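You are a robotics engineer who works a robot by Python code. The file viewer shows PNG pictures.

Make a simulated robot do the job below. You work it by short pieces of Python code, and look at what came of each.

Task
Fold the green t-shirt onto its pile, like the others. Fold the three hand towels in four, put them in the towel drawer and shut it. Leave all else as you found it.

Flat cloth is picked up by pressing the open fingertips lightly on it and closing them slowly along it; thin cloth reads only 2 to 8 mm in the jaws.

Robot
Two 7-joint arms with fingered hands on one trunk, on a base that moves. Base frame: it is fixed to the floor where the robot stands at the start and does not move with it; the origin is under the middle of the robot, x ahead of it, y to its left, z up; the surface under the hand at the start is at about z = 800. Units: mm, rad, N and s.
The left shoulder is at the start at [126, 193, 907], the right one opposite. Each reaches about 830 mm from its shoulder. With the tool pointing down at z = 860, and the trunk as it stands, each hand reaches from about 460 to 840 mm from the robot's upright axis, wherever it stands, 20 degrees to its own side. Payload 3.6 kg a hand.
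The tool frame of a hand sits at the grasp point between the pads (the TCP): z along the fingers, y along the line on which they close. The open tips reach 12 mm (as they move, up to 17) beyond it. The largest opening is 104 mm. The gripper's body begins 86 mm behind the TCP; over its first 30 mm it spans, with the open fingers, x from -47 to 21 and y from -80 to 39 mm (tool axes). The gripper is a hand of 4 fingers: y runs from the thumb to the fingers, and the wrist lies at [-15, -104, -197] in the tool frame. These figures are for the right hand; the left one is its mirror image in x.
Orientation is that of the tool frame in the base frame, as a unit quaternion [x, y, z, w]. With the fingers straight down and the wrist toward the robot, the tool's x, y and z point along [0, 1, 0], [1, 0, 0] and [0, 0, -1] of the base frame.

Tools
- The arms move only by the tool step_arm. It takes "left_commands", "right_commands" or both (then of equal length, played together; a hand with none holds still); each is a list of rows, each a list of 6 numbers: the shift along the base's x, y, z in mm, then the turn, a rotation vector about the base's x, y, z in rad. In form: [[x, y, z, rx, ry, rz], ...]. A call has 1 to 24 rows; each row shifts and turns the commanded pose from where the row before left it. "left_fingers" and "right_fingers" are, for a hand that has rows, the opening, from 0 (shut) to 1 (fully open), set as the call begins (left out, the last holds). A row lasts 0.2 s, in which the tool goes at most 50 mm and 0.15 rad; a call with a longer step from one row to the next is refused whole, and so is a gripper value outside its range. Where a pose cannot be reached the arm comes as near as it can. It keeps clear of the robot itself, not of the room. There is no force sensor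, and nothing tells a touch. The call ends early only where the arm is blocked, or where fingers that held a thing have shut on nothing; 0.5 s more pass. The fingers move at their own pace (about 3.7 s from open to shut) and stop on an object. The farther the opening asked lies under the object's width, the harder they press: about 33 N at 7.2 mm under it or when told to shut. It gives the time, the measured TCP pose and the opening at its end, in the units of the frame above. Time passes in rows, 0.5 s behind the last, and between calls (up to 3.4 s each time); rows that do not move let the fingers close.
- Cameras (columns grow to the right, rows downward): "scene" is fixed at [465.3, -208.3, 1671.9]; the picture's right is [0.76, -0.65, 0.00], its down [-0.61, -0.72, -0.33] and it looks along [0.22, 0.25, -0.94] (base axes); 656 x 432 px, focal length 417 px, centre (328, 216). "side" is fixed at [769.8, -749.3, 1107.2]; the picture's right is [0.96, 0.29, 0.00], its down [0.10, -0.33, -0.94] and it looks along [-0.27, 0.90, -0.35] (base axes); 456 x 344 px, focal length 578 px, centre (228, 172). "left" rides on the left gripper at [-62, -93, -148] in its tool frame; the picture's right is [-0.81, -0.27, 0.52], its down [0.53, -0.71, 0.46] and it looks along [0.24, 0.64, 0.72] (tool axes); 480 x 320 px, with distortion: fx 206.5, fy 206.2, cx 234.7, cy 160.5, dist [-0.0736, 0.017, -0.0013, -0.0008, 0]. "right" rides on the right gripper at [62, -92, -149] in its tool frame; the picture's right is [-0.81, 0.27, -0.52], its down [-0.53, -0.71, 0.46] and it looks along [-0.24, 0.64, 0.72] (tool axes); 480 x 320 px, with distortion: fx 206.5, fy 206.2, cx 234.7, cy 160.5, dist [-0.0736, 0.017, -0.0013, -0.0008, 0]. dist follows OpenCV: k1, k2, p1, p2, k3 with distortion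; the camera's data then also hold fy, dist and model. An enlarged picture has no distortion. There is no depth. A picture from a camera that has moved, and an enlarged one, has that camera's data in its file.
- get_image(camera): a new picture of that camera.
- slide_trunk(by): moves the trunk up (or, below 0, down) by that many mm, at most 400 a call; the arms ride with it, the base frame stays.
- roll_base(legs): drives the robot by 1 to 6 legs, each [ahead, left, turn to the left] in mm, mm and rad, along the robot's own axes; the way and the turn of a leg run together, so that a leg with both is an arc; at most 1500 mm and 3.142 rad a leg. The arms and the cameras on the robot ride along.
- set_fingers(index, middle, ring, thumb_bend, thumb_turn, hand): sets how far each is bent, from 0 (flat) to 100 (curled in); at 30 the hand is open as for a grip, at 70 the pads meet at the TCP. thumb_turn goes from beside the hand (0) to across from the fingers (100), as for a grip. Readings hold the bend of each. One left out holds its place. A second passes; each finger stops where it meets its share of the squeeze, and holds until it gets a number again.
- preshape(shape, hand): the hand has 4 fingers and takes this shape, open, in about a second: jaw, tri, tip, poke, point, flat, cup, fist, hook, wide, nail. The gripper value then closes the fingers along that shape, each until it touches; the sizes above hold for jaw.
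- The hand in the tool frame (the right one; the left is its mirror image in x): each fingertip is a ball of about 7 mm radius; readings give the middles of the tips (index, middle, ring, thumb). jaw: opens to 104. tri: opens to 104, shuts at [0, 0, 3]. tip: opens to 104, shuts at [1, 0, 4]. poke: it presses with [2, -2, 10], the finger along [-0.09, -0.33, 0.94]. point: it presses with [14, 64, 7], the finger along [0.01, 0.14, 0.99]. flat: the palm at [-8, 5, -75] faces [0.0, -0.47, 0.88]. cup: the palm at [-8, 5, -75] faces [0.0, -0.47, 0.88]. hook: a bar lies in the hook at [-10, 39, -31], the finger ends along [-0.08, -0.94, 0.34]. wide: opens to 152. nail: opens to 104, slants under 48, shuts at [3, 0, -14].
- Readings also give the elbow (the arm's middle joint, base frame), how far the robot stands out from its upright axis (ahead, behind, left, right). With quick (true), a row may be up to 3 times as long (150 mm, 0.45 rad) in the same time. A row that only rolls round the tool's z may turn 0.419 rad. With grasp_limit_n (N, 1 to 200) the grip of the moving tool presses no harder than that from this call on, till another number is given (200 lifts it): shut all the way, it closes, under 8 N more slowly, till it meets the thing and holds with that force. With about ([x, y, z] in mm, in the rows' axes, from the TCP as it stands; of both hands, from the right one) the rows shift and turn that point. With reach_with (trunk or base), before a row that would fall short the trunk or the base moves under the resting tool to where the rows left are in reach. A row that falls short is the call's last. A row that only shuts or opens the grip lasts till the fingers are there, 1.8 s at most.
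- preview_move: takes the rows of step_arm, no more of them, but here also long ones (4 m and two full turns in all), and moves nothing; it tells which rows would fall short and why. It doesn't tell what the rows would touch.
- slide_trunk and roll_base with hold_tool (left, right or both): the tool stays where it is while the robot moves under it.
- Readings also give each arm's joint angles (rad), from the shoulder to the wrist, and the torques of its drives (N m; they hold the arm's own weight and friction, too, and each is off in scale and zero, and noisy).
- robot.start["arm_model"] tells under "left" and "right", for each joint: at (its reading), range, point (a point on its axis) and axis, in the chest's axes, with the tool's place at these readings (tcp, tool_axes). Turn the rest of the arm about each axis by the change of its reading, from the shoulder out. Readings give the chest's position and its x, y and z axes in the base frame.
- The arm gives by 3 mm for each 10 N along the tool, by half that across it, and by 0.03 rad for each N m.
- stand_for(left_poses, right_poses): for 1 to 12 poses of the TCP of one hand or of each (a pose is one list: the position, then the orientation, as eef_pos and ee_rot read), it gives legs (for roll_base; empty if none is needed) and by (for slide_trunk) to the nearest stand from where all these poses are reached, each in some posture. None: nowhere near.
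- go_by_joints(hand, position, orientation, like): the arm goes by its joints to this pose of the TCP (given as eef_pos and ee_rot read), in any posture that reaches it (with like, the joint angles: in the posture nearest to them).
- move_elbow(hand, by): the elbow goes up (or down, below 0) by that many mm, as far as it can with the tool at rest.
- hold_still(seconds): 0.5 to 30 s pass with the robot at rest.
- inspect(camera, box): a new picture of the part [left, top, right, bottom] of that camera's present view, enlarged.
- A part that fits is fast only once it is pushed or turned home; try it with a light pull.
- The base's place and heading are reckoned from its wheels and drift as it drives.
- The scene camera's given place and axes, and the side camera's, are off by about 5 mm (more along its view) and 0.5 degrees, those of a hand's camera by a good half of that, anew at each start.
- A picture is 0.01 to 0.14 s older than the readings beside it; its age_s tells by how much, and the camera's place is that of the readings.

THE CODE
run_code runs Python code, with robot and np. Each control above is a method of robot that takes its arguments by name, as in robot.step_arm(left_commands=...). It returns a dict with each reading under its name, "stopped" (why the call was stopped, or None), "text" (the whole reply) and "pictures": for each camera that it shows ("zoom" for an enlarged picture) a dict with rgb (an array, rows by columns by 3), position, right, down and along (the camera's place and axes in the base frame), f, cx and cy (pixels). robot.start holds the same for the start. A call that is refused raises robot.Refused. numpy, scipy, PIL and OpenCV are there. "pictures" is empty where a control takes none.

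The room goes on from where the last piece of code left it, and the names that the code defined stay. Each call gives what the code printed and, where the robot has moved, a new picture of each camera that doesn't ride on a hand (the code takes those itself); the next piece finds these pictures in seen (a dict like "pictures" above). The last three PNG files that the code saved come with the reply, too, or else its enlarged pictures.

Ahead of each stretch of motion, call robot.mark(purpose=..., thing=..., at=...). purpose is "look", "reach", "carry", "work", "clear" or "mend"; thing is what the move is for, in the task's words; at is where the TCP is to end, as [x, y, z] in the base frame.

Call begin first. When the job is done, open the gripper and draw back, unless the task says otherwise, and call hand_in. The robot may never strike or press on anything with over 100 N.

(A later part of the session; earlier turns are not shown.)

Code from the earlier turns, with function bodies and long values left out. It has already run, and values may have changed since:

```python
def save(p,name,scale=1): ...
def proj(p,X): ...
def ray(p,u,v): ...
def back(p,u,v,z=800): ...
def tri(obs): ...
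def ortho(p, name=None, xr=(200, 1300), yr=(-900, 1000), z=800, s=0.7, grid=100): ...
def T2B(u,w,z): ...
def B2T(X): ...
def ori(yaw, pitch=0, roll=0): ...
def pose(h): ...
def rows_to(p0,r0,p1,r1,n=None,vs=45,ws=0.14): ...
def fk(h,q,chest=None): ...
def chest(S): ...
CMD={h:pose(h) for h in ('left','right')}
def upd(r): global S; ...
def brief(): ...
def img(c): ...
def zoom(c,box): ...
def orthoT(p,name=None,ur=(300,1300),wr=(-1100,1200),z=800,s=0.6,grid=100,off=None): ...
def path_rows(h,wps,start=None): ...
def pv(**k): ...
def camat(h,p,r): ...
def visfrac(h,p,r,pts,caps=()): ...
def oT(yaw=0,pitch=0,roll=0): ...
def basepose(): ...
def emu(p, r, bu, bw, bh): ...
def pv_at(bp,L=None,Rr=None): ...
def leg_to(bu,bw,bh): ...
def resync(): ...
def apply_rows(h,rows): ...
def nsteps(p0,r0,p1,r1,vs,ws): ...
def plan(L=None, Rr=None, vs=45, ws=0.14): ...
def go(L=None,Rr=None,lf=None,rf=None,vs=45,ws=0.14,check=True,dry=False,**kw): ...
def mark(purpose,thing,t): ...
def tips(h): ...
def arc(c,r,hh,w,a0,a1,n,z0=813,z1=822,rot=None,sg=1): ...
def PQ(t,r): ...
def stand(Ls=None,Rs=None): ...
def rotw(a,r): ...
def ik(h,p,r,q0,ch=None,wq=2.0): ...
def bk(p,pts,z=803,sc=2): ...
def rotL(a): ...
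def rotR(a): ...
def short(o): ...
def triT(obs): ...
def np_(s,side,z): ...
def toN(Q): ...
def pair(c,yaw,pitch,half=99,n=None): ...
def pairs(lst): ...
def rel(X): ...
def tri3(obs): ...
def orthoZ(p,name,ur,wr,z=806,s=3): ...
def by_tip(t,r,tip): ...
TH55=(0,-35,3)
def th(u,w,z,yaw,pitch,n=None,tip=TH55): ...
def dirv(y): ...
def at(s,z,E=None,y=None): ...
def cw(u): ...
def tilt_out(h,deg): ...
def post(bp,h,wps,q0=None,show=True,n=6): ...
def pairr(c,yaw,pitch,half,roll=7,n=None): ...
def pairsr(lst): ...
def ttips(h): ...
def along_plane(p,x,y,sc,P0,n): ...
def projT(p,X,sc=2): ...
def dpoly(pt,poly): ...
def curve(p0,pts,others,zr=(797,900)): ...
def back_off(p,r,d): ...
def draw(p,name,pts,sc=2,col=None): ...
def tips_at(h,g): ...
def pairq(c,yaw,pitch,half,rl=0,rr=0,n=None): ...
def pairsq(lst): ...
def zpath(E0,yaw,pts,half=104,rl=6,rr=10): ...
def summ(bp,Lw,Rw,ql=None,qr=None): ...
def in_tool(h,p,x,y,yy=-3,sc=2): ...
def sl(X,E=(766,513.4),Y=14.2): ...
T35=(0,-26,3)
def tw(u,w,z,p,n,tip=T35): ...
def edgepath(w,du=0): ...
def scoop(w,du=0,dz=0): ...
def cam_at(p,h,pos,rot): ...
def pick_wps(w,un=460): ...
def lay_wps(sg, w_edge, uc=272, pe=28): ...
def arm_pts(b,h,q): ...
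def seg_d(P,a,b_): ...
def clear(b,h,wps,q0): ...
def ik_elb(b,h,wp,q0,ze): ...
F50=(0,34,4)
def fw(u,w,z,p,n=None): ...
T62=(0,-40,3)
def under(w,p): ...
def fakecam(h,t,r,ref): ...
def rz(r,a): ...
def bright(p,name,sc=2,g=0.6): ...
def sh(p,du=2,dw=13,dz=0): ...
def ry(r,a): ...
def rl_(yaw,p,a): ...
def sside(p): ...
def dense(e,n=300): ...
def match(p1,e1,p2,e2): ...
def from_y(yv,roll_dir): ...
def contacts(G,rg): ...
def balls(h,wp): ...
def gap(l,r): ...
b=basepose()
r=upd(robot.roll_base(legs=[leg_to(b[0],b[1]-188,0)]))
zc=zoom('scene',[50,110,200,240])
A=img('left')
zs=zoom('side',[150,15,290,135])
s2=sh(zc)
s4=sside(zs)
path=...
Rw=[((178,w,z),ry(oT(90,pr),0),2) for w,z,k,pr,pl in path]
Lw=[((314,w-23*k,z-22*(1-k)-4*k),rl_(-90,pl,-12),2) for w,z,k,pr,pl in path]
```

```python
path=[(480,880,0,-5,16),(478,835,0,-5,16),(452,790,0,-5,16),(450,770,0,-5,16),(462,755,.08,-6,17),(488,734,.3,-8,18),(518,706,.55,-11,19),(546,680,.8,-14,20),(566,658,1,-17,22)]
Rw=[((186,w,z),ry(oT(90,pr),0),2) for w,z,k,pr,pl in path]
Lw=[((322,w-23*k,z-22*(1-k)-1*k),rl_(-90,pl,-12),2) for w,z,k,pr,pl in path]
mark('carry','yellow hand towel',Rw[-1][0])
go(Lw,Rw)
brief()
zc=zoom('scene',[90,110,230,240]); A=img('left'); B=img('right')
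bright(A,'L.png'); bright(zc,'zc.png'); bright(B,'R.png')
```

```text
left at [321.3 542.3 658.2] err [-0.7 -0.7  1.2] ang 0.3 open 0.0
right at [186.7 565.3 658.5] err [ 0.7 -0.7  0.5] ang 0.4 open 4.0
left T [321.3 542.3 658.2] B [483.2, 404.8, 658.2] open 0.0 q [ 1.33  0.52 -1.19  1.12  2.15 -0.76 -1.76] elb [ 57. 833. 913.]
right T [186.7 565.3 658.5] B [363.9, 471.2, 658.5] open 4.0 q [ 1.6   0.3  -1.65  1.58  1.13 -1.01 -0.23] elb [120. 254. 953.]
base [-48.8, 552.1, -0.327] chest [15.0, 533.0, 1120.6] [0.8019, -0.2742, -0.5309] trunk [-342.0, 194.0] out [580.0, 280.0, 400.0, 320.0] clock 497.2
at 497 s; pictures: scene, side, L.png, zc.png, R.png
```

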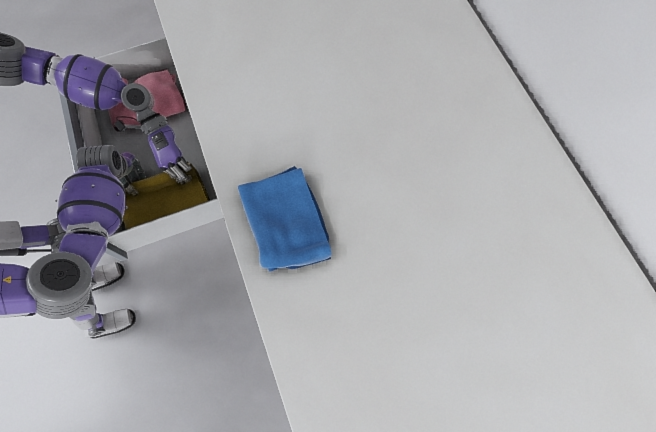

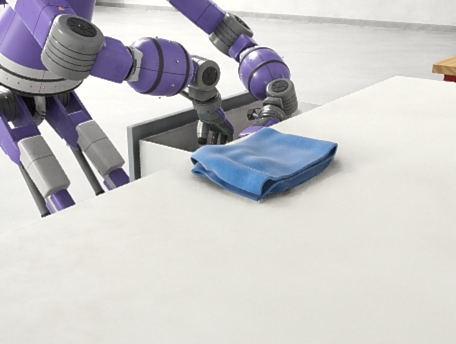

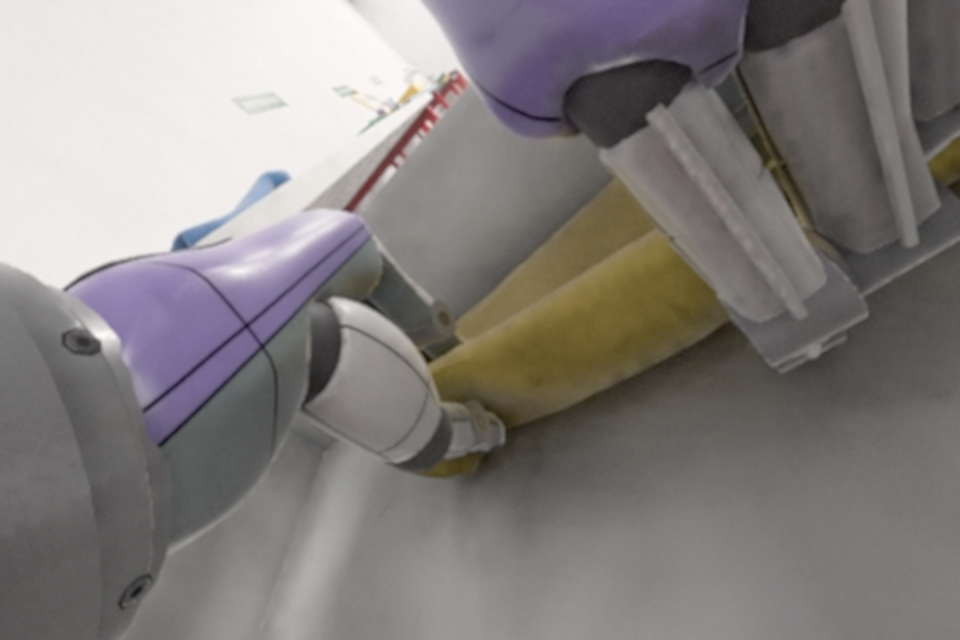

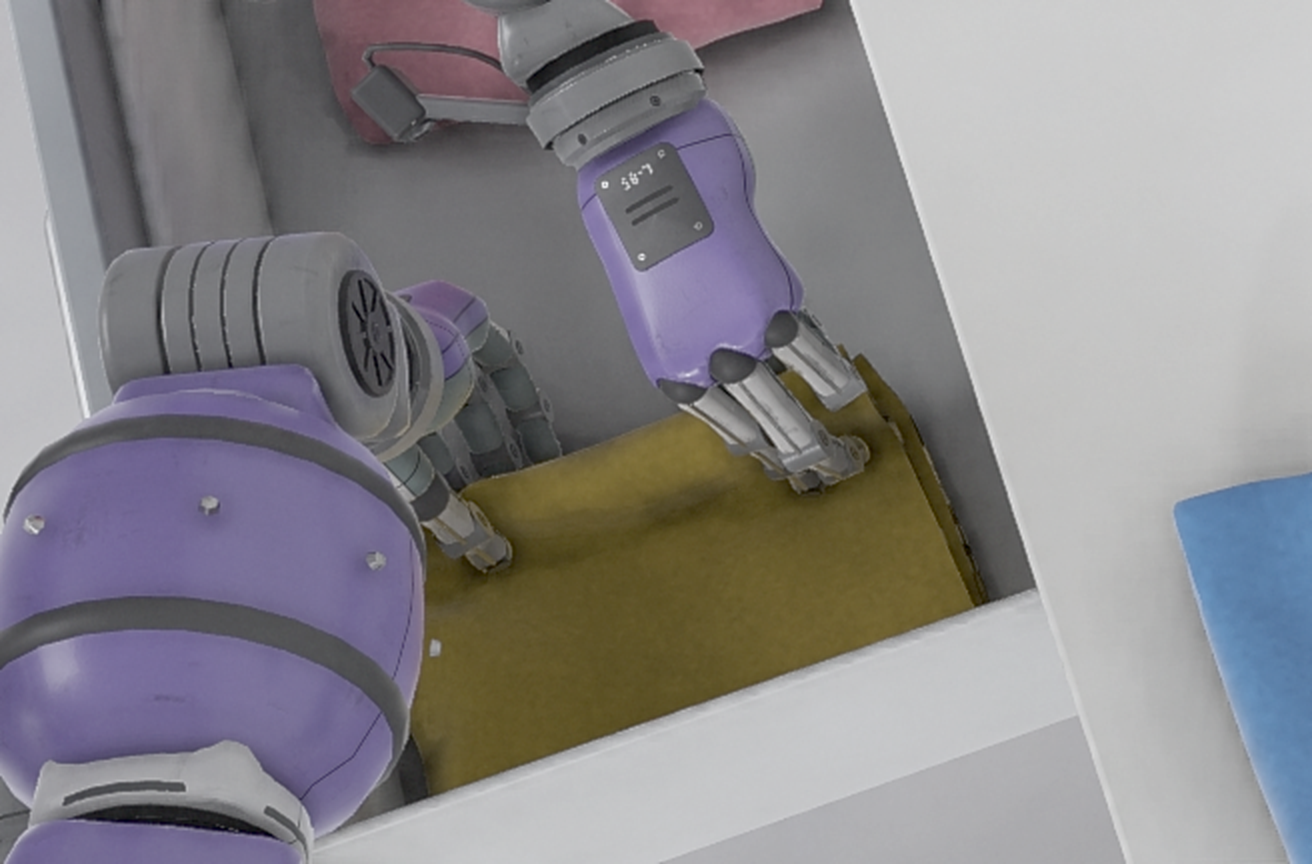

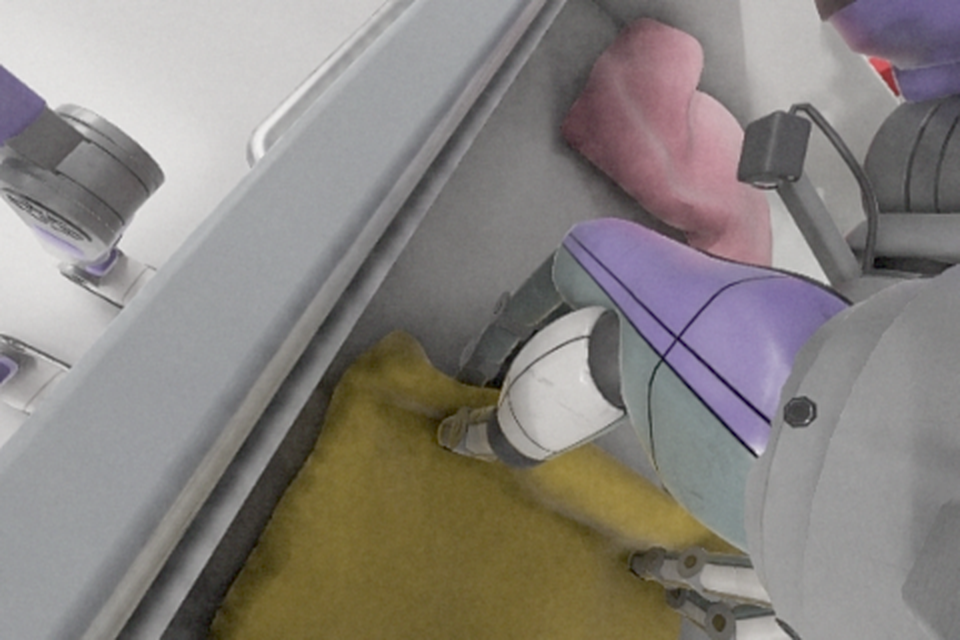

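```python
rR=ry(oT(90,-17),0); rL=rl_(-90,22,-12)
Rw=[((186,567,659),rR,6),((186,592,664),rR,3),((188,612,700),rR,3),((200,600,800),ry(oT(80,-5),0),3)]
Lw=[((322,545,659),rL,6),((322,580,664),rL,3),((322,610,700),rL,3),((325,690,810),rl_(-75,15,0),3)]
print([gap(l,r)[0] for l,r in zip(Lw,Rw)],clear(basepose(),'right',Rw,None)[0],clear(basepose(),'left',Lw,None)[0])
mark('clear','yellow hand towel',Rw[-1][0])
go(Lw,Rw,lf=0.5,rf=0.5)
zc=zoom('scene',[90,110,230,240]); A=img('left'); B=img('right')
bright(A,'L.png'); bright(zc,'zc.png'); bright(B,'R.png')
```

```text
[23, 32, 41, 71] ['41panel8', '45panel8', '56panel10', '106panel11'] ['34panel2', '36panel2', '57tab10', '94tab11']
left at [325.4 689.3 810. ] err [ 0.4 -0.7  0. ] ang 0.3 open 52.2
right at [200.  599.6 800.1] err [ 0.  -0.4  0.1] ang 0.2 open 52.0
at 502 s; pictures: scene, side, L.png, zc.png, R.png
```

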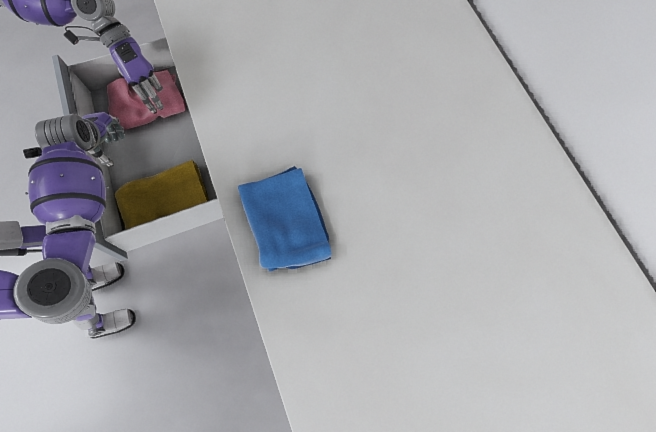

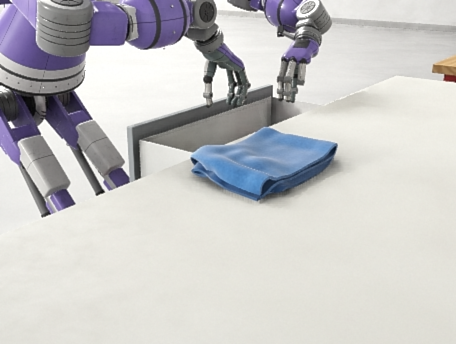

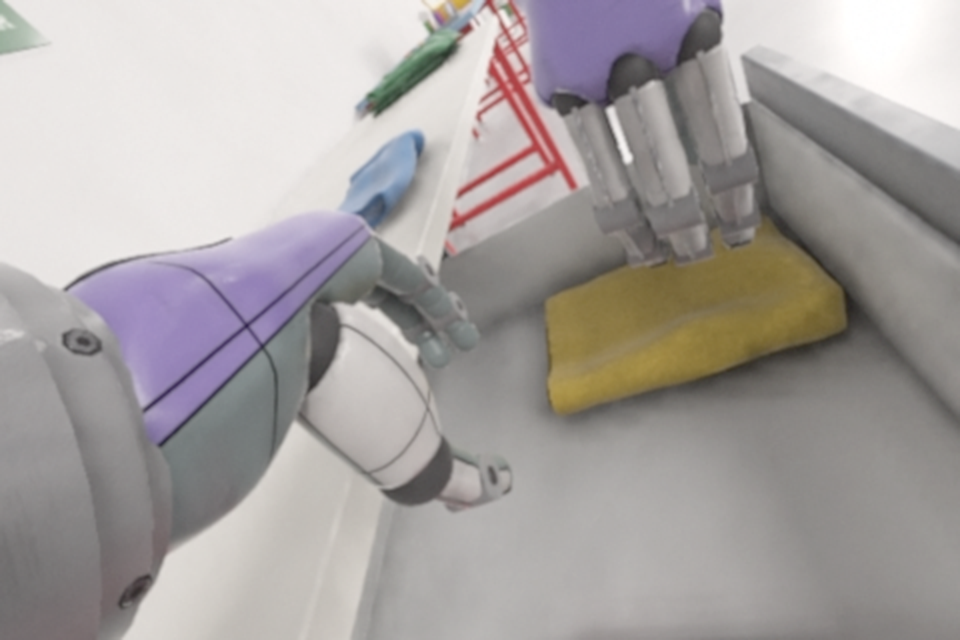

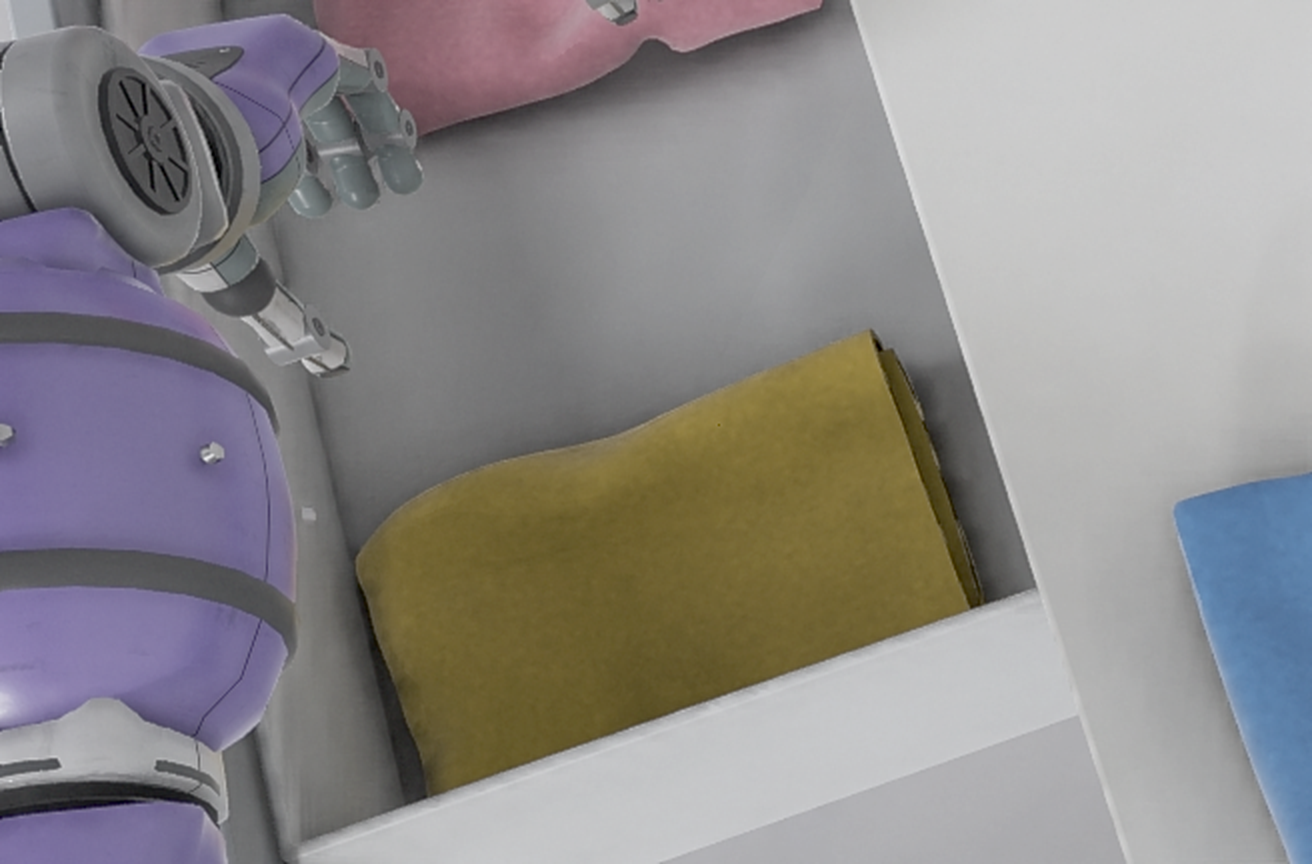

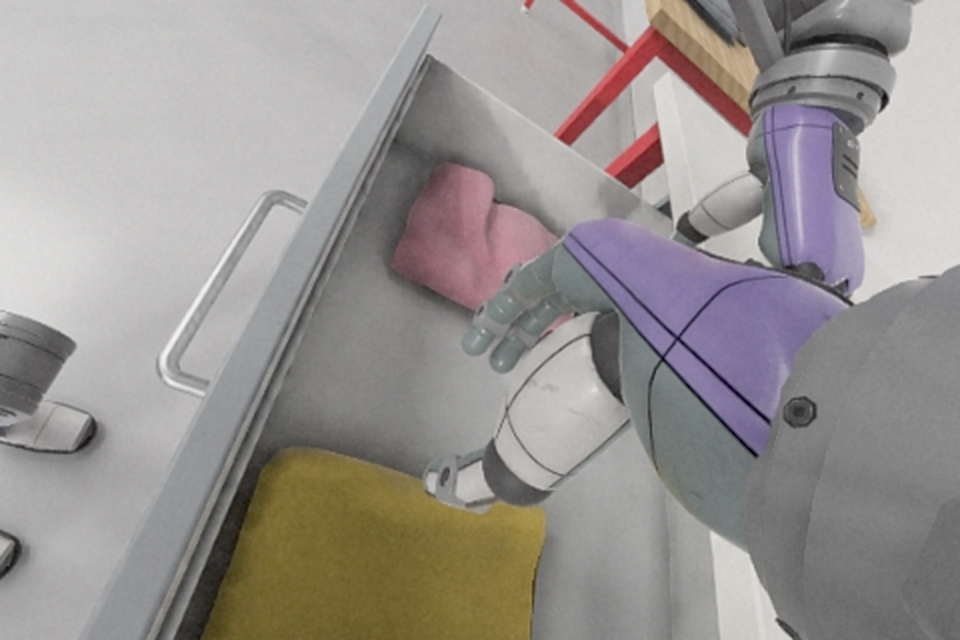

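```python
s2=sh(zc)
print('yellow',bk(s2,[(358,565),(420,493),(620,433),(872,330),(975,608)],z=648))
zb=zoom('scene',[215,150,355,285]); bright(zb,'zb.png',2,0.8)
zs=zoom('side',[180,110,350,215]); bright(zs,'zs.png',2,0.8)
print(F50,T62,T35,TH55)
```

```text
yellow [[137.1 569.5 648. ]
 [166.7 591.6 648. ]
 [248.  588.5 648. ]
 [355.6 596.8 648. ]
 [361.6 462.5 648. ]]
(0, 34, 4) (0, -40, 3) (0, -26, 3) (0, -35, 3)
at 502 s; pictures: zb.png, zs.png
```

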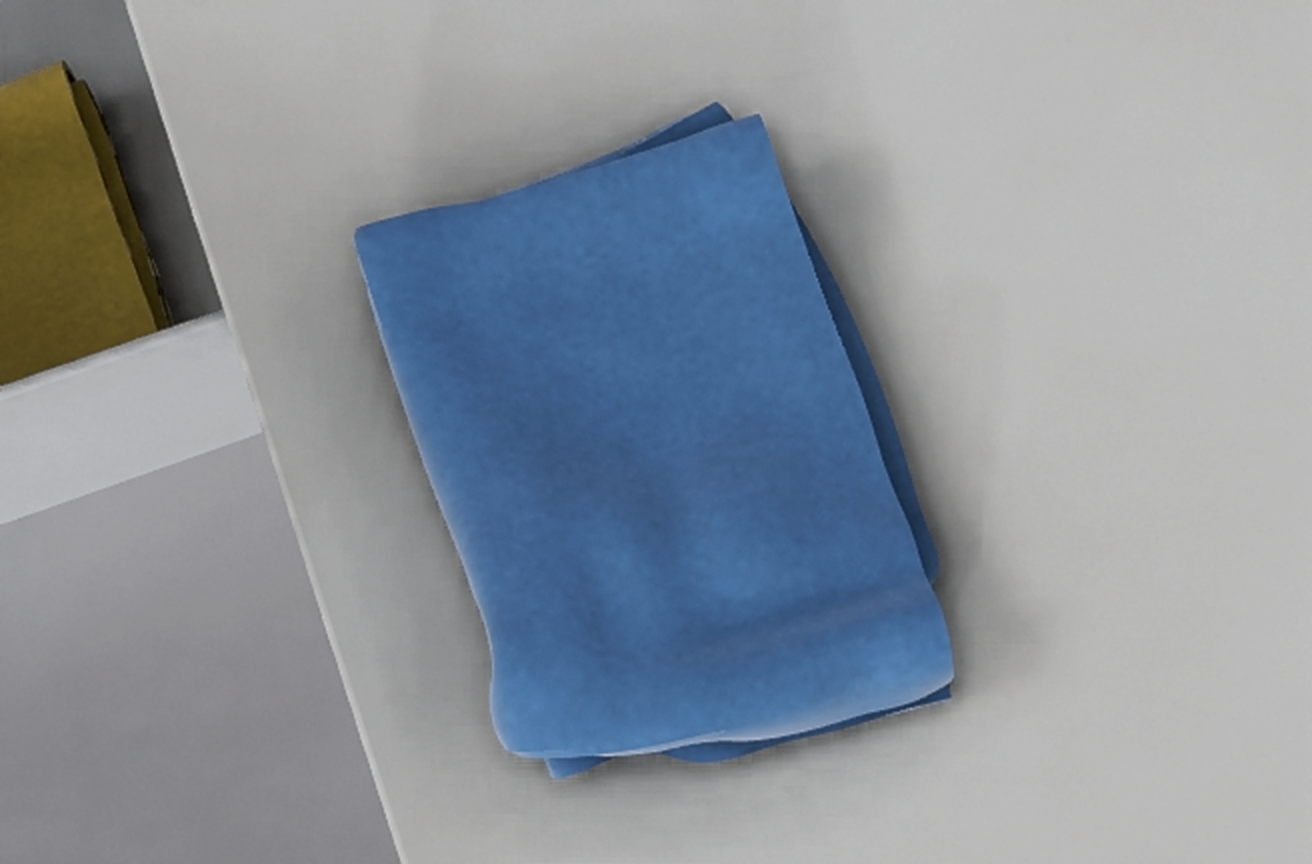

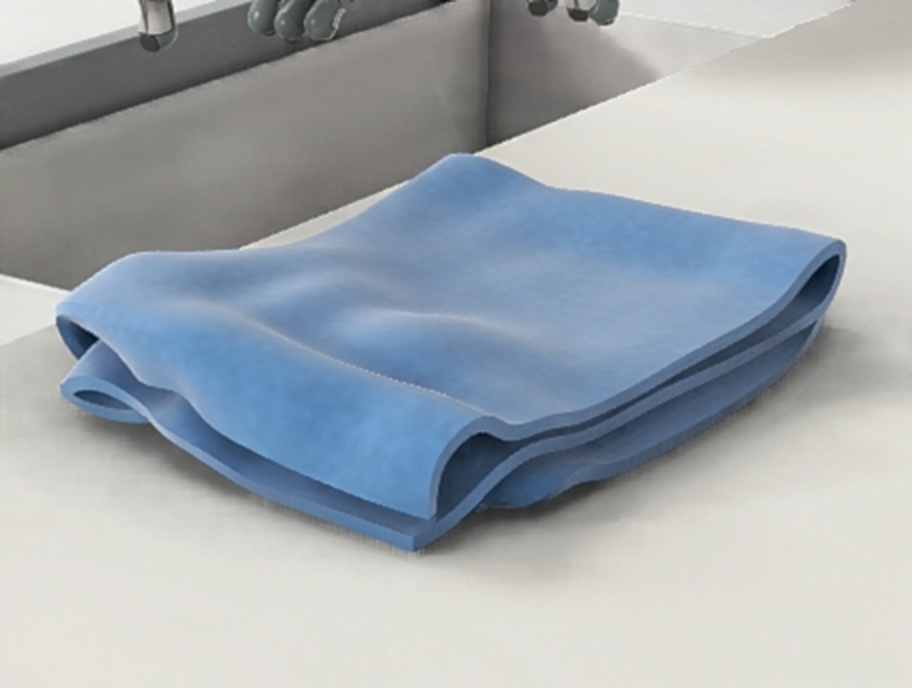

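```python
sb=sh(zb); print(bk(sb,[(356,235),(420,450),(492,660),(510,748),(555,778),(952,680),(760,117),(718,103)],z=818))
print('table edge',bk(sb,[(130,10),(400,860)],z=801))
def pick2(wc,half=70,roll=6,un=452):
    out={}
    for h,sg in (('left',1),('right',-1)):
        w=wc+sg*half
        def rot(p): return ry(oT(0,p),-sg*roll)
        def T(t,p,tip,n): return by_tip(t,rot(p),tip)+(n,)
        out[h]=[T((un+50,w,865),5,F50,3),T((un+50,w,820.5),5,F50,3),T((423,w,820.5),5,F50,5),T((420,w,850),12,F50,2),
                T((350,w,815),25,(0,-37,3),3),T((350,w,780),54,T62,4),T((384,w,781),54,T62,2),T((385,w,790),54,T62,1),((393,w,813),rot(54),1),((420,w,900),rot(35),3),((400,w,985),rot(15),3)]
    return out['left'],out['right']
print(B2T(ry(oT(0,0),6).apply([0,0,1])).round(2))
for bw in (505,420,350):
    b=(basepose()[0],bw,0); Lp,Rp=pick2(278); print(bw); summ(b,Lp,Rp); print('  ',clear(b,'left',Lp,None)[0])
```

```text
[[458.4 390.8 818. ]
 [455.2 307.1 818. ]
 [455.2 228.7 818. ]
 [451.5 198.6 818. ]
 [462.  183.9 818. ]
 [593.8 167.6 818. ]
 [605.1 382.5 818. ]
 [593.1 393.1 818. ]]
table edge [[406.7 515.1 801. ]
 [405.1 180.7 801. ]]
[-0.    0.1  -0.99]
505
  L res 0.1 marg [0.13 0.09 0.33 0.36 0.39 0.33 0.31 0.32 0.31 0.38 0.35] elb min 952
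  R res 0.1 marg [1.11 1.2  0.86 0.74 0.65 0.74 0.86 0.83 0.82 0.68 0.72] elb min 890
   ['106tab11', '62tab11', '85tab11', '105tab11', '94tab11', '31panel6', '51panel6', '57tab11', '42panel6', '118tab11', '223tab11']
420
  L res 0.1 marg [0.46 0.45 0.6  0.63 0.66 0.56 0.6  0.6  0.6  0.65 0.52] elb min 938
  R res 0.0 marg [1.01 1.1  0.77 0.65 0.56 0.65 0.76 0.74 0.72 0.58 0.63] elb min 919
   ['106tab11', '62tab11', '85tab11', '105tab11', '94tab11', '31panel6', '51panel6', '57tab11', '42panel6', '118tab11', '223tab11']
350
  L res 0.1 marg [0.67 0.66 0.75 0.71 0.68 0.66 0.74 0.74 0.71 0.7  0.56] elb min 931
  R res 0.0 marg [0.93 0.99 0.75 0.63 0.54 0.63 0.74 0.72 0.71 0.56 0.61] elb min 914
   ['106tab11', '62tab11', '85tab11', '105tab11', '94tab11', '31panel6', '44panel3', '51panel3', '39panel3', '118tab11', '223tab11']
at 502 s; pictures: none, as the robot has not moved
```

```python
def armballs(b,h,q):
    P=arm_pts(b,h,q); return [(P[3],68),(P[4],60)]+[(P[4]+(P[5]-P[4])*t,r) for t,r in [(.2,72),(.4,76),(.6,62),(.8,48)]]+[(P[5],58),(P[6],45)]
def evalpair(b,Lw,Rw,ql,qr):
    g=[];ml=[];mr=[]
    cl,_=clear(b,'left',Lw,ql); cr,_=clear(b,'right',Rw,qr)
    for l,r in zip(Lw,Rw):
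        o,ql=post(b,'left',[l],ql,show=False); ml.append((round(o[0][0]),round(float(o[0][1]),2))); o,qr=post(b,'right',[r],qr,show=False); mr.append((round(o[0][0]),round(float(o[0][1]),2)))
        g.append(min(round(np.linalg.norm(a-c)-ra-rc) for a,ra in armballs(b,'left',ql) for c,rc in armballs(b,'right',qr)))
    print('  L',ml,cl,np.round(ql,2)); print('  R',mr,cr,np.round(qr,2)); print('  arms',g)
b=basepose(); Lp,Rp=pick2(278); ql0=post(b,'left',Lp,show=False)[1]; qr0=post(b,'right',Rp,show=False)[1]
for bw in (505,600,680):
    b=(basepose()[0],bw,0)
    for nm,lst in {'-90':[((330,bw+50,980),-30,0,70,6),((265,740,900),-90,-15,70,6),((265,745,775),-90,-20,70,6),((265,625,662),-90,-28,70,6)],
               '+90':[((330,bw+50,980),30,0,70,6),((265,610,900),90,-15,70,6),((265,605,775),90,-20,70,6),((265,725,662),90,-28,70,6)],
               '0':[((365,676,950),0,15,70,6),((368,676,790),0,15,70,6),((320,676,740),0,8,70,6),((250,676,682),0,0,70,6),((215,676,690),0,-8,70,6)]}.items():
        print(bw,nm); evalpair(b,*pairsr(lst),ql0,qr0)
```

```text
505 -90
  L [(0, 0.7), (0, 0.32), (0, 0.52), (0, 0.68)] ['235tab11', '165tab11', '49tab10', '6tab7'] [ 1.62  0.28 -1.34  0.87  1.33 -1.3  -0.97]
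  R [(0, 0.0), (36, 0.0), (22, 0.0), (0, 0.01)] ['267tab11', '197panel11', '80panel10', '26panel10'] [ 1.37 -0.01 -1.43  1.43  0.69 -1.72  2.99]
  arms [95, -1, -11, -4]
505 +90
  L [(0, 0.0), (22, 0.0), (3, 0.0), (0, 0.31)] ['240panel0', '197panel11', '80panel10', '26panel10'] [ 1.35  0.99 -1.4   1.97  0.83 -1.39  2.69]
  R [(0, 0.73), (0, 0.34), (0, 0.23), (68, 0.0)] ['235tab11', '165tab11', '49tab10', '20tab9'] [ 1.68 -0.4  -1.57  0.43  1.39 -0.97 -0.7 ]
  arms [95, 24, 17, 39]
505 0
  L [(0, 0.49), (0, 0.64), (0, 0.6), (0, 0.55), (0, 0.47)] ['203tab11', '72tab10', '64tab10', '48panel7', '36panel9'] [ 1.35  1.19 -1.41  2.04  0.58 -0.87  1.21]
  R [(0, 0.45), (0, 0.56), (0, 0.57), (0, 0.58), (0, 0.56)] ['203tab11', '72tab10', '64tab10', '48panel3', '36panel9'] [ 1.47  0.19 -1.56  1.71  0.41 -1.45  1.6 ]
  arms [95, 95, 95, 95, 95]
600 -90
  L [(0, 0.7), (0, 0.38), (0, 0.56), (0, 0.41)] ['235tab11', '165tab11', '49tab10', '6tab7'] [ 1.66  0.01 -1.38  0.63  1.33 -1.27 -0.93]
  R [(0, 0.0), (34, 0.0), (15, 0.0), (0, 0.03)] ['267tab11', '197panel11', '80panel10', '26panel10'] [ 1.35  0.29 -1.41  1.71  0.71 -1.72  2.97]
  arms [95, -27, -11, 4]
600 +90
  L [(0, 0.0), (40, 0.0), (16, 0.0), (0, 0.16)] ['240panel0', '197panel11', '80panel10', '26panel10'] [ 1.35  0.73 -1.4   1.94  0.77 -1.57  2.84]
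  R [(0, 0.73), (0, 0.49), (0, 0.57), (30, 0.0)] ['235tab11', '165tab11', '49tab10', '20tab9'] [ 1.7  -0.4  -1.53  0.22  1.45 -1.1  -0.92]
  arms [95, 9, 20, 1]
600 0
  L [(0, 0.45), (0, 0.61), (0, 0.57), (0, 0.51), (0, 0.44)] ['203tab11', '72tab10', '64tab10', '48panel7', '36panel9'] [ 1.39  0.94 -1.45  2.08  0.47 -1.12  1.38]
  R [(0, 0.49), (0, 0.75), (0, 0.71), (0, 0.66), (0, 0.58)] ['203tab11', '72tab10', '64tab10', '48panel3', '36panel9'] [ 1.44  0.49 -1.51  1.93  0.41 -1.39  1.53]
  arms [95, 95, 95, 95, 95]
680 -90
  L [(0, 0.7), (0, 0.43), (0, 0.59), (9, 0.08)] ['235tab11', '165tab11', '49tab10', '16tab7'] [ 1.69 -0.32 -1.39  0.2   1.36 -1.19 -1.03]
  R [(0, 0.0), (43, 0.0), (20, 0.0), (0, 0.07)] ['267tab11', '197panel11', '80panel10', '26panel10'] [ 1.37  0.53 -1.43  1.87  0.75 -1.64  2.93]
  arms [95, -10, 8, -6]
680 +90
  L [(0, 0.0), (43, 0.0), (20, 0.0), (0, 0.06)] ['248panel0', '197panel11', '80panel10', '26panel10'] [ 1.37  0.49 -1.42  1.84  0.75 -1.66  2.95]
  R [(0, 0.73), (0, 0.45), (0, 0.61), (6, 0.1)] ['235tab11', '165tab11', '49tab10', '13tab7'] [ 1.7  -0.3  -1.43  0.2   1.41 -1.2  -1.05]
  arms [95, -15, 6, -8]
680 0
  L [(0, 0.5), (0, 0.66), (0, 0.61), (0, 0.56), (0, 0.49)] ['203tab11', '72tab10', '64tab10', '48panel7', '36panel9'] [ 1.43  0.7  -1.5   2.03  0.43 -1.28  1.49]
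  R [(0, 0.49), (0, 0.65), (0, 0.61), (0, 0.55), (0, 0.48)] ['203tab11', '72tab10', '64tab10', '48panel7', '36panel9'] [ 1.39  0.73 -1.46  2.04  0.42 -1.27  1.44]
  arms [95, 95, 95, 95, 95]
at 502 s; pictures: none, as the robot has not moved
```

```python
TF=(0,34,4)
def pick3(wl=353,wr=218,un=455):
    def RR(p): return ry(oT(0,p),-6)
    def LL(p): return oT(-180,-p)
    def T(t,r,tip,n): return by_tip(t,r,tip)+(n,)
    Rw=[T((un+45,wr+8,870),RR(5),TF,3),T((un+45,wr+8,821),RR(5),TF,3),T((417,wr+8,821),RR(5),TF,5),T((414,wr+4,858),RR(12),TF,2),
        T((345,wr,820),RR(28),(0,-40,3),3),T((345,wr,780),RR(52),(0,-46,3),4),T((385,wr,782),RR(52),(0,-46,3),2),T((387,wr,790),RR(52),(0,-46,3),1),((393,wr,813),RR(52),1)]
    Lw=[T((un+45,wl-10,870),LL(15),TF,3),T((un+45,wl-10,821),LL(15),TF,3),T((417,wl-10,821),LL(15),TF,5),T((414,wl-5,858),LL(22),TF,2),
        T((350,wl,845),LL(36),(0,40,4),3),T((347,wl,782),LL(50),(0,46,4),4),T((385,wl,782),LL(50),(0,46,4),2),T((387,wl,790),LL(50),(0,46,4),1),((393,wl,813),LL(50),1)]
    return Lw,Rw
def face(c,psi,pl,pr,n=3,half=67.5,ar=-6):
    l=np.array([-np.sin(np.radians(psi)),np.cos(np.radians(psi)),0]); c=np.array(c,float)
    return (tuple(c+half*l),oT(psi-180,pl),n),(tuple(c-half*l),ry(oT(psi,pr),ar),n)
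def faces(lst): P_=[face(*x) for x in lst]; return [p[0] for p in P_],[p[1] for p in P_]
Lp,Rp=pick3(); preL=[((380,560,930),oT(-125,-5))]; preR=[((330,400,920),oT(35,0))]
Lc,Rc=faces([((415,285,900),0,-35,35),((370,330,975),25,-20,20),((290,400,975),60,-12,15),((256,440,960),90,-10,12)])
for bw in (505,430):
    b=(basepose()[0],bw,0); print(bw); evalpair(b,preL+Lp+Lc,preR+Rp+Rc,None,None)
print([gap(l,r)[0] for l,r in zip(Lp+Lc,Rp+Rc)])
b=(basepose()[0],505,0); ql=post(b,'left',preL+Lp+Lc,show=False)[1]; qr=post(b,'right',preR+Rp+Rc,show=False)[1]
Ll,Rl=faces([((256,725,900),90,-8,12),((256,740,775),90,-8,12),((256,630,685),90,-17,18),((256,590,700),90,-17,18)])
for bw in (650,700,750):
    b=(basepose()[0],bw,0); print(bw); evalpair(b,Ll,Rl,ql,qr)
```

```text
505
  L [(0, 0.26), (144, 0.02), (145, 0.02), (96, 0.0), (75, 0.0), (10, 0.0), (0, 0.11), (4, 0.0), (4, 0.0), (0, 0.05), (30, 0.0), (6, 0.0), (0, 0.62), (0, 0.64)] ['177tab11', '169tab10', '127tab10', '98tab10', '134tab10', '133tab11', '88tab11', '77tab10', '82tab10', '75tab11', '155tab10', '234tab11', '273tab11', '252panel11'] [ 2.33  0.4  -1.6   1.87  1.81 -1.09 -0.1 ]
  R [(0, 0.62), (0, 0.95), (0, 1.05), (0, 0.75), (0, 0.63), (0, 0.54), (0, 0.63), (0, 0.76), (0, 0.75), (0, 0.72), (0, 0.58), (0, 0.66), (0, 0.73), (0, 0.88)] ['195tab11', '111tab11', '62tab11', '89tab11', '115tab11', '101tab11', '90tab11', '52tab11', '54tab11', '68tab11', '120tab11', '209tab11', '222tab11', '210tab11'] [ 1.93  0.76 -1.21  1.58  1.98 -1.13 -0.89]
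  arms [201, 85, 85, 91, 104, 94, 102, 100, 100, 100, 96, 97, 102, 100]
430
  L [(0, 0.21), (122, 0.11), (124, 0.11), (73, 0.07), (50, 0.05), (0, 0.28), (0, 0.4), (0, 0.32), (0, 0.32), (0, 0.36), (2, 0.01), (0, 0.11), (0, 0.33), (0, 0.51)] ['177tab11', '169tab10', '127tab10', '98tab10', '134tab10', '133tab11', '88tab11', '77tab10', '82tab10', '75tab11', '155tab10', '234tab11', '251panel0', '235panel0'] [ 1.93  0.56 -1.13  2.    1.63 -1.48 -0.16]
  R [(0, 0.67), (0, 0.85), (0, 0.94), (0, 0.72), (0, 0.59), (0, 0.5), (0, 0.59), (0, 0.72), (0, 0.71), (0, 0.68), (0, 0.53), (0, 0.6), (0, 0.69), (0, 0.95)] ['195tab11', '111tab11', '62tab11', '89tab11', '115tab11', '101tab11', '90tab11', '52tab11', '54tab11', '68tab11', '120tab11', '209tab11', '222tab11', '210tab11'] [ 1.96  0.59 -1.25  1.56  1.88 -1.06 -0.74]
  arms [201, 68, 68, 79, 86, 93, 102, 100, 100, 100, 93, 96, 102, 100]
[42, 42, 42, 51, 38, 50, 47, 47, 47, 44, 44, 48, 47]
650
  L [(0, 0.42), (0, 0.51), (0, 0.69), (0, 0.67)] ['194panel11', '86panel11', '53panel10', '57panel10'] [ 1.85  0.26 -1.85  1.65  1.3  -0.91 -0.12]
  R [(0, 0.84), (0, 0.75), (0, 0.87), (0, 0.84)] ['156tab11', '73tab9', '38tab7', '42tab7'] [ 1.42  0.59 -1.17  1.19  2.03 -0.91 -1.52]
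  arms [104, 104, 98, 98]
700
  L [(0, 0.46), (0, 0.54), (0, 0.62), (0, 0.51)] ['194panel11', '86panel11', '53panel10', '57panel10'] [ 1.86  0.11 -1.86  1.51  1.34 -0.9  -0.1 ]
  R [(0, 0.96), (0, 0.87), (0, 0.81), (0, 0.77)] ['156tab11', '73tab9', '38tab7', '42tab7'] [ 1.4   0.66 -1.13  1.15  2.09 -0.99 -1.62]
  arms [104, 104, 98, 98]
750
  L [(0, 0.53), (0, 0.59), (0, 0.46), (0, 0.35)] ['194panel11', '86panel11', '53panel10', '57panel10'] [ 1.85 -0.06 -1.87  1.34  1.39 -0.9  -0.11]
  R [(0, 0.94), (0, 0.99), (0, 0.74), (0, 0.71)] ['156tab11', '73tab9', '38tab7', '42tab7'] [ 1.4   0.72 -1.11  1.08  2.15 -1.08 -1.72]
  arms [104, 104, 98, 97]
at 502 s; pictures: none, as the robot has not moved
```

```python
def T_(t,r,tip,n): return by_tip(t,r,tip)+(n,)
RR=lambda p,a=-6: ry(oT(0,p),a)
LL=lambda p,y=-180: oT(y,-p)
R1=[((290,490,900),oT(45,0),4),T_((497,314,872),RR(5,0),TF,5),T_((499,312,820.5),RR(5,0),TF,3),T_((416,392,820.5),RR(5,0),TF,6)]
L1=[((315,690,890),oT(-110,-10),4),((305,650,915),oT(-145,-35),5),((305,620,915),LL(48,-168),3),((305,605,905),LL(50,-175),6)]
wl,wr=433,298
R2=[T_((412,385,862),RR(12,0),TF,2),T_((345,wr+15,830),RR(28,-3),(0,-40,3),3),T_((345,wr,780),RR(52),(0,-46,3),4),T_((385,wr,782),RR(52),(0,-46,3),2),T_((387,wr,790),RR(52),(0,-46,3),1),((393,wr,813),RR(52),1)]
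L2=[((312,590,895),LL(50),2),T_((335,wl+60,815),LL(50),(0,46,4),3),T_((345,wl,782),LL(50),(0,46,4),4),T_((385,wl,782),LL(50),(0,46,4),2),T_((387,wl,790),LL(50),(0,46,4),1),((393,wl,813),LL(50),1)]
Lc,Rc=faces([((405,365,890),0,-47,42),((345,400,965),25,-36,28),((285,440,975),60,-20,16),((256,470,960),90,-10,12)])
b=basepose(); evalpair(b,L1+L2+Lc,R1+R2+Rc,None,None); print([gap(l,r)[0] for l,r in zip(L1+L2+Lc,R1+R2+Rc)])
go(L1,R1,dry=True)
```

```text
L [(0, 0.49), (0, 0.37), (0, 0.44), (0, 0.48), (0, 0.52), (0, 0.59), (0, 0.41), (0, 0.32), (0, 0.32), (0, 0.36), (0, 0.33), (0, 0.27), (0, 0.39), (0, 0.59)] ['159tab11', '197tab11', '204tab11', '191panel10', '184tab11', '123tab11', '89tab11', '77tab10', '82tab10', '75tab11', '141tab10', '239tab11', '282tab11', '252panel11'] [ 2.05  0.44 -1.28  1.92  1.64 -1.37 -0.1 ]
  R [(0, 0.55), (0, 0.89), (0, 1.0), (0, 0.73), (0, 0.59), (0, 0.47), (0, 0.58), (0, 0.71), (0, 0.7), (0, 0.67), (0, 0.49), (0, 0.42), (0, 0.66), (0, 0.88)] ['193tab10', '113tab11', '62tab11', '90tab11', '120tab11', '108tab11', '80panel6', '52tab11', '54tab11', '68tab11', '110tab11', '202tab11', '224tab11', '210tab11'] [ 1.99  0.72 -1.29  1.59  1.99 -1.06 -0.84]
  arms [221, 219, 214, 111, 101, 90, 101, 100, 100, 100, 85, 79, 87, 100]
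[86, 190, 194, 83, 73, 54, 48, 47, 47, 47, 38, 35, 39, 47]
22 ['every row is in reach']
at 502 s; pictures: scene, side
```

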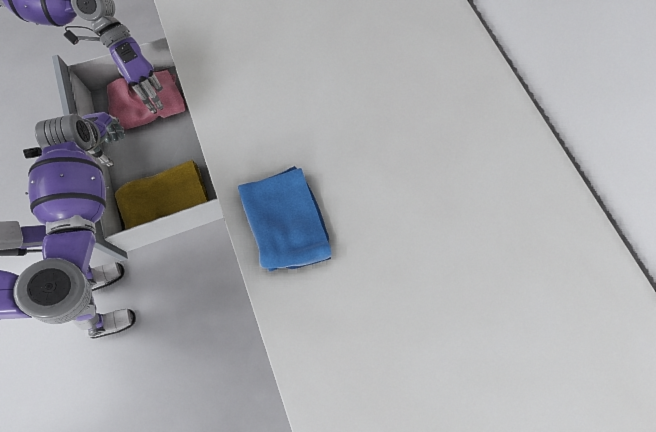

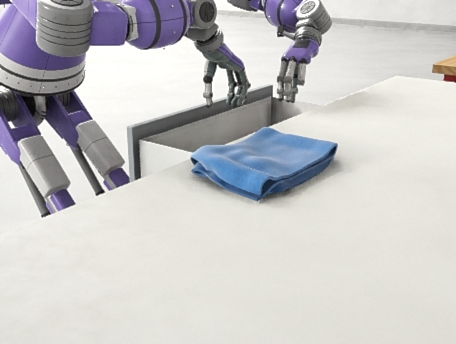

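```python
mark('reach','blue hand towel',R1[2][0])
r=upd(robot.preshape(shape='tri',hand='right'))
go(L1[:2],R1[:2],lf=0.75,rf=0.5)
print(ttips('right'))
mark('carry','blue hand towel',R1[-1][0])
go(L1[2:],R1[2:])
print(tips('right').round()); brief()
zb=zoom('scene',[180,120,320,255]); bright(zb,'zb.png',2,0.8); B=img('right'); bright(B,'R.png',2,0.8)
zs=zoom('side',[150,90,340,215]); bright(zs,'zs.png',2,0.8)
```

```text
left at [304.5 649.9 915.2] err [-0.5 -0.1  0.2] ang 0.1 open 77.5
right at [463.2 313.2 873.8] err [ 0.4 -0.8  0.8] ang 0.1 open 51.0
[[  8.8  32.9   3.5]
 [ -8.4  33.6   4.2]
 [-24.8  -6.7 -55.8]
 [ -0.2 -34.    2.3]]
left at [304.7 603.7 904.8] err [-0.3 -1.3 -0.2] ang 0.2 open 77.5
right at [382.4 391.4 822.8] err [ 0.6 -0.6  1.3] ang 0.4 open 51.5
[[415. 400. 822.]
 [416. 384. 821.]
 [370. 367. 878.]
 [349. 391. 817.]]
left T [304.7 603.7 904.8] B [487.9, 468.2, 904.8] open 77.5 q [ 2.14  0.6  -1.58  1.94  1.35 -1.53 -1.72] elb [ 125.  854. 1112.]
right T [382.4 391.4 822.8] B [490.7, 242.2, 822.8] open 51.5 q [ 1.68  0.69 -1.3   1.79  0.57 -1.27  1.14] elb [  93.  140. 1005.]
base [-48.8, 552.1, -0.327] chest [15.0, 533.1, 1120.3] [0.8017, -0.2741, -0.5311] trunk [-342.0, 194.0] out [670.0, 280.0, 400.0, 440.0] clock 508.1
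at 509 s; pictures: scene, side, zb.png, R.png, zs.png
```

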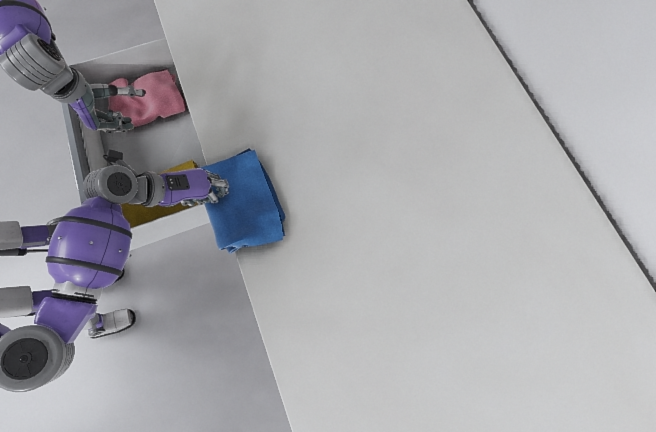

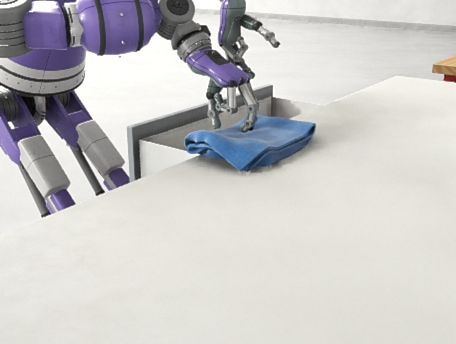

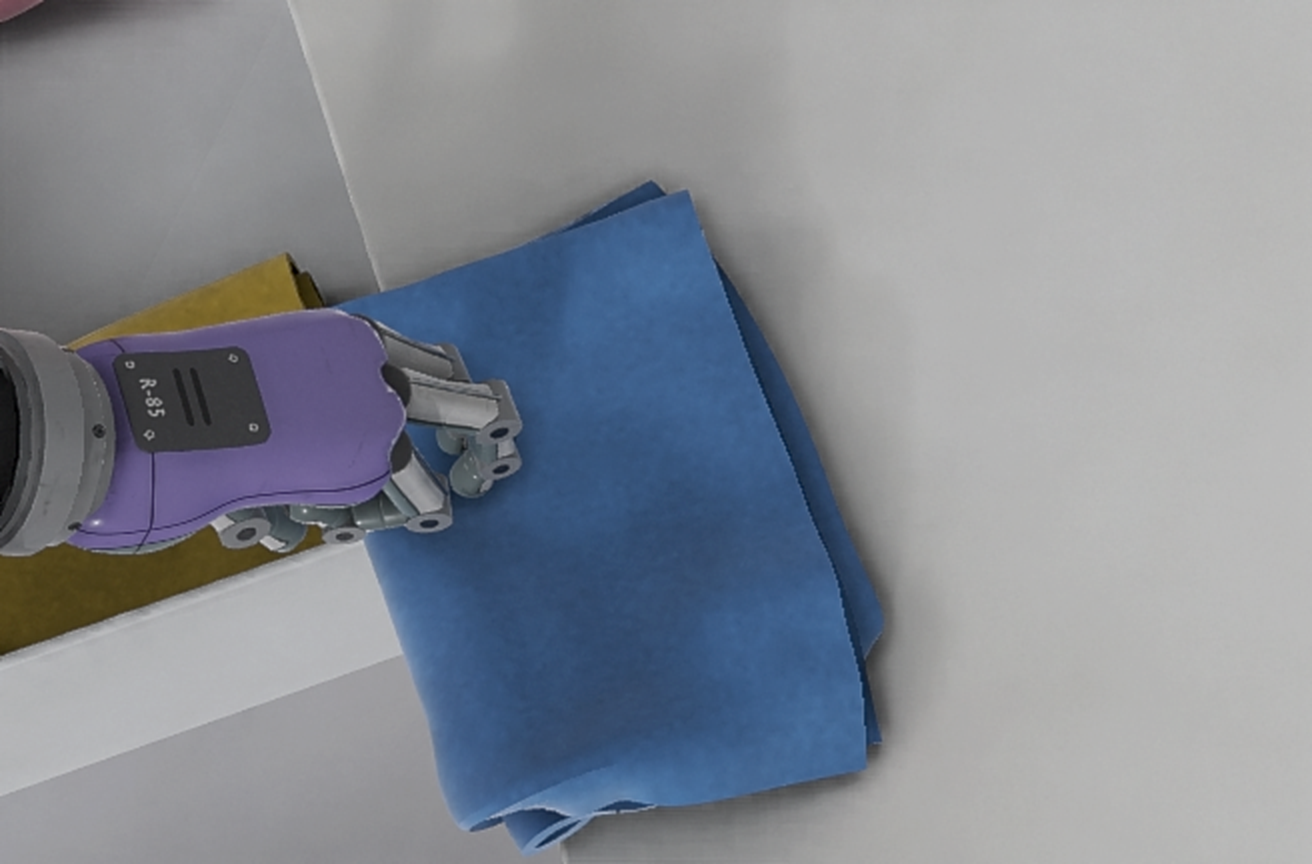

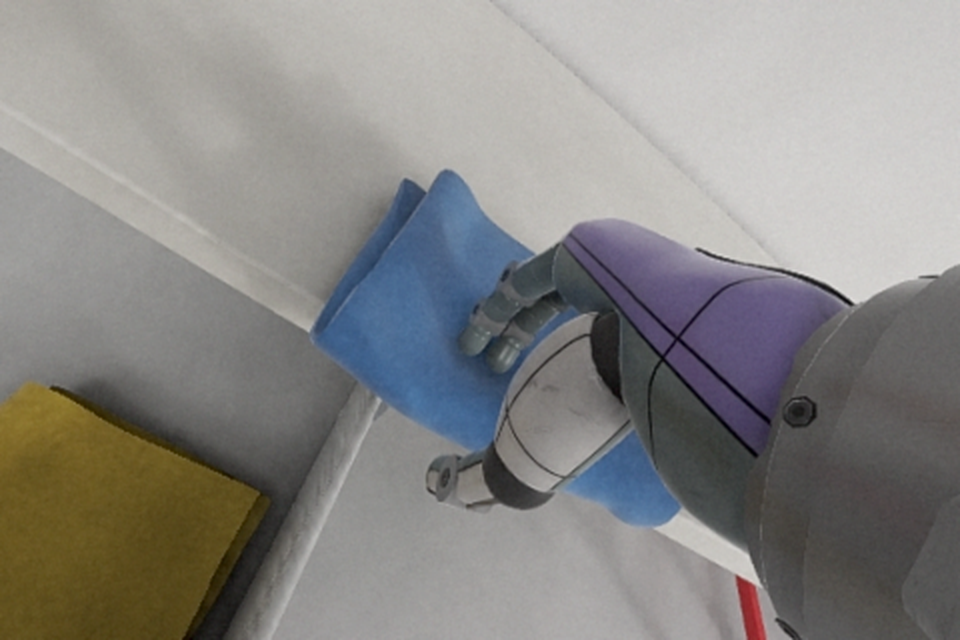

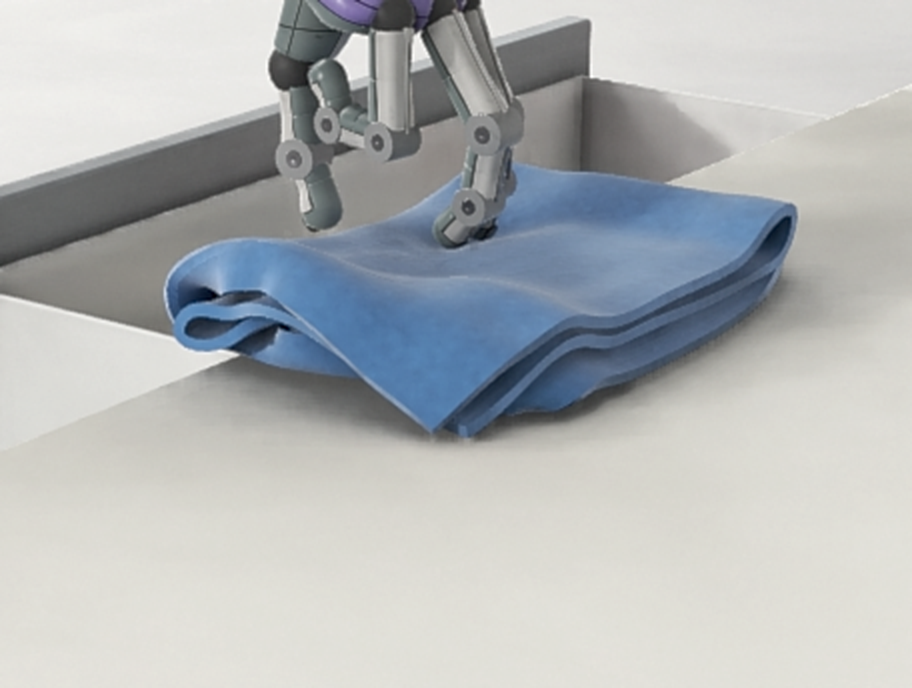

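```python
sb=sh(zb); s4=sside(zs)
print(bk(sb,[(465,828),(525,852),(432,750),(400,650),(365,540),(335,305),(865,768),(688,192)],z=817))
print(bk(B,[(313,340),(360,383),(410,418),(480,452),(570,492),(640,525)],z=812))
print('edge',bk(B,[(0,100),(315,300),(690,512),(745,545)],z=801),bk(sb,[(290,0),(380,290),(567,860)],z=801))
print(triT([(sb,465,828),(s4,172,300)]),triT([(sb,523,850),(s4,178,332)]),triT([(sb,688,192),(B,445,172)]),triT([(sb,545,790),(s4,262,243)]))
```

```text
[[380.4 266.9 817. ]
 [396.5 251.8 817. ]
 [377.7 296.7 817. ]
 [377.4 334.7 817. ]
 [377.1 377.6 817. ]
 [391.3 467.8 817. ]
 [510.4 238.5 817. ]
 [521.8 465.4 817. ]]
[[375.8 460.8 812. ]
 [369.2 435.4 812. ]
 [366.4 409.7 812. ]
 [368.6 373.3 812. ]
 [373.2 319.  812. ]
 [376.1 267.9 812. ]]
edge [[405.  620.9 801. ]
 [402.7 471.1 801. ]
 [411.  203.8 801. ]
 [410.8 142.5 801. ]] [[407.2 606.6 801. ]
 [405.9 477.1 801. ]
 [406.7 249.3 801. ]]
(array([379.6, 264.8, 819.4]), array([1.7, 1.7])) (array([393.9, 252. , 814. ]), array([2.4, 2.4])) (array([521.1, 454.9, 831.9]), array([1.7, 1.7])) (array([415.1, 262.4, 846. ]), array([3.9, 3.9]))
at 509 s; pictures: none, as the robot has not moved
```

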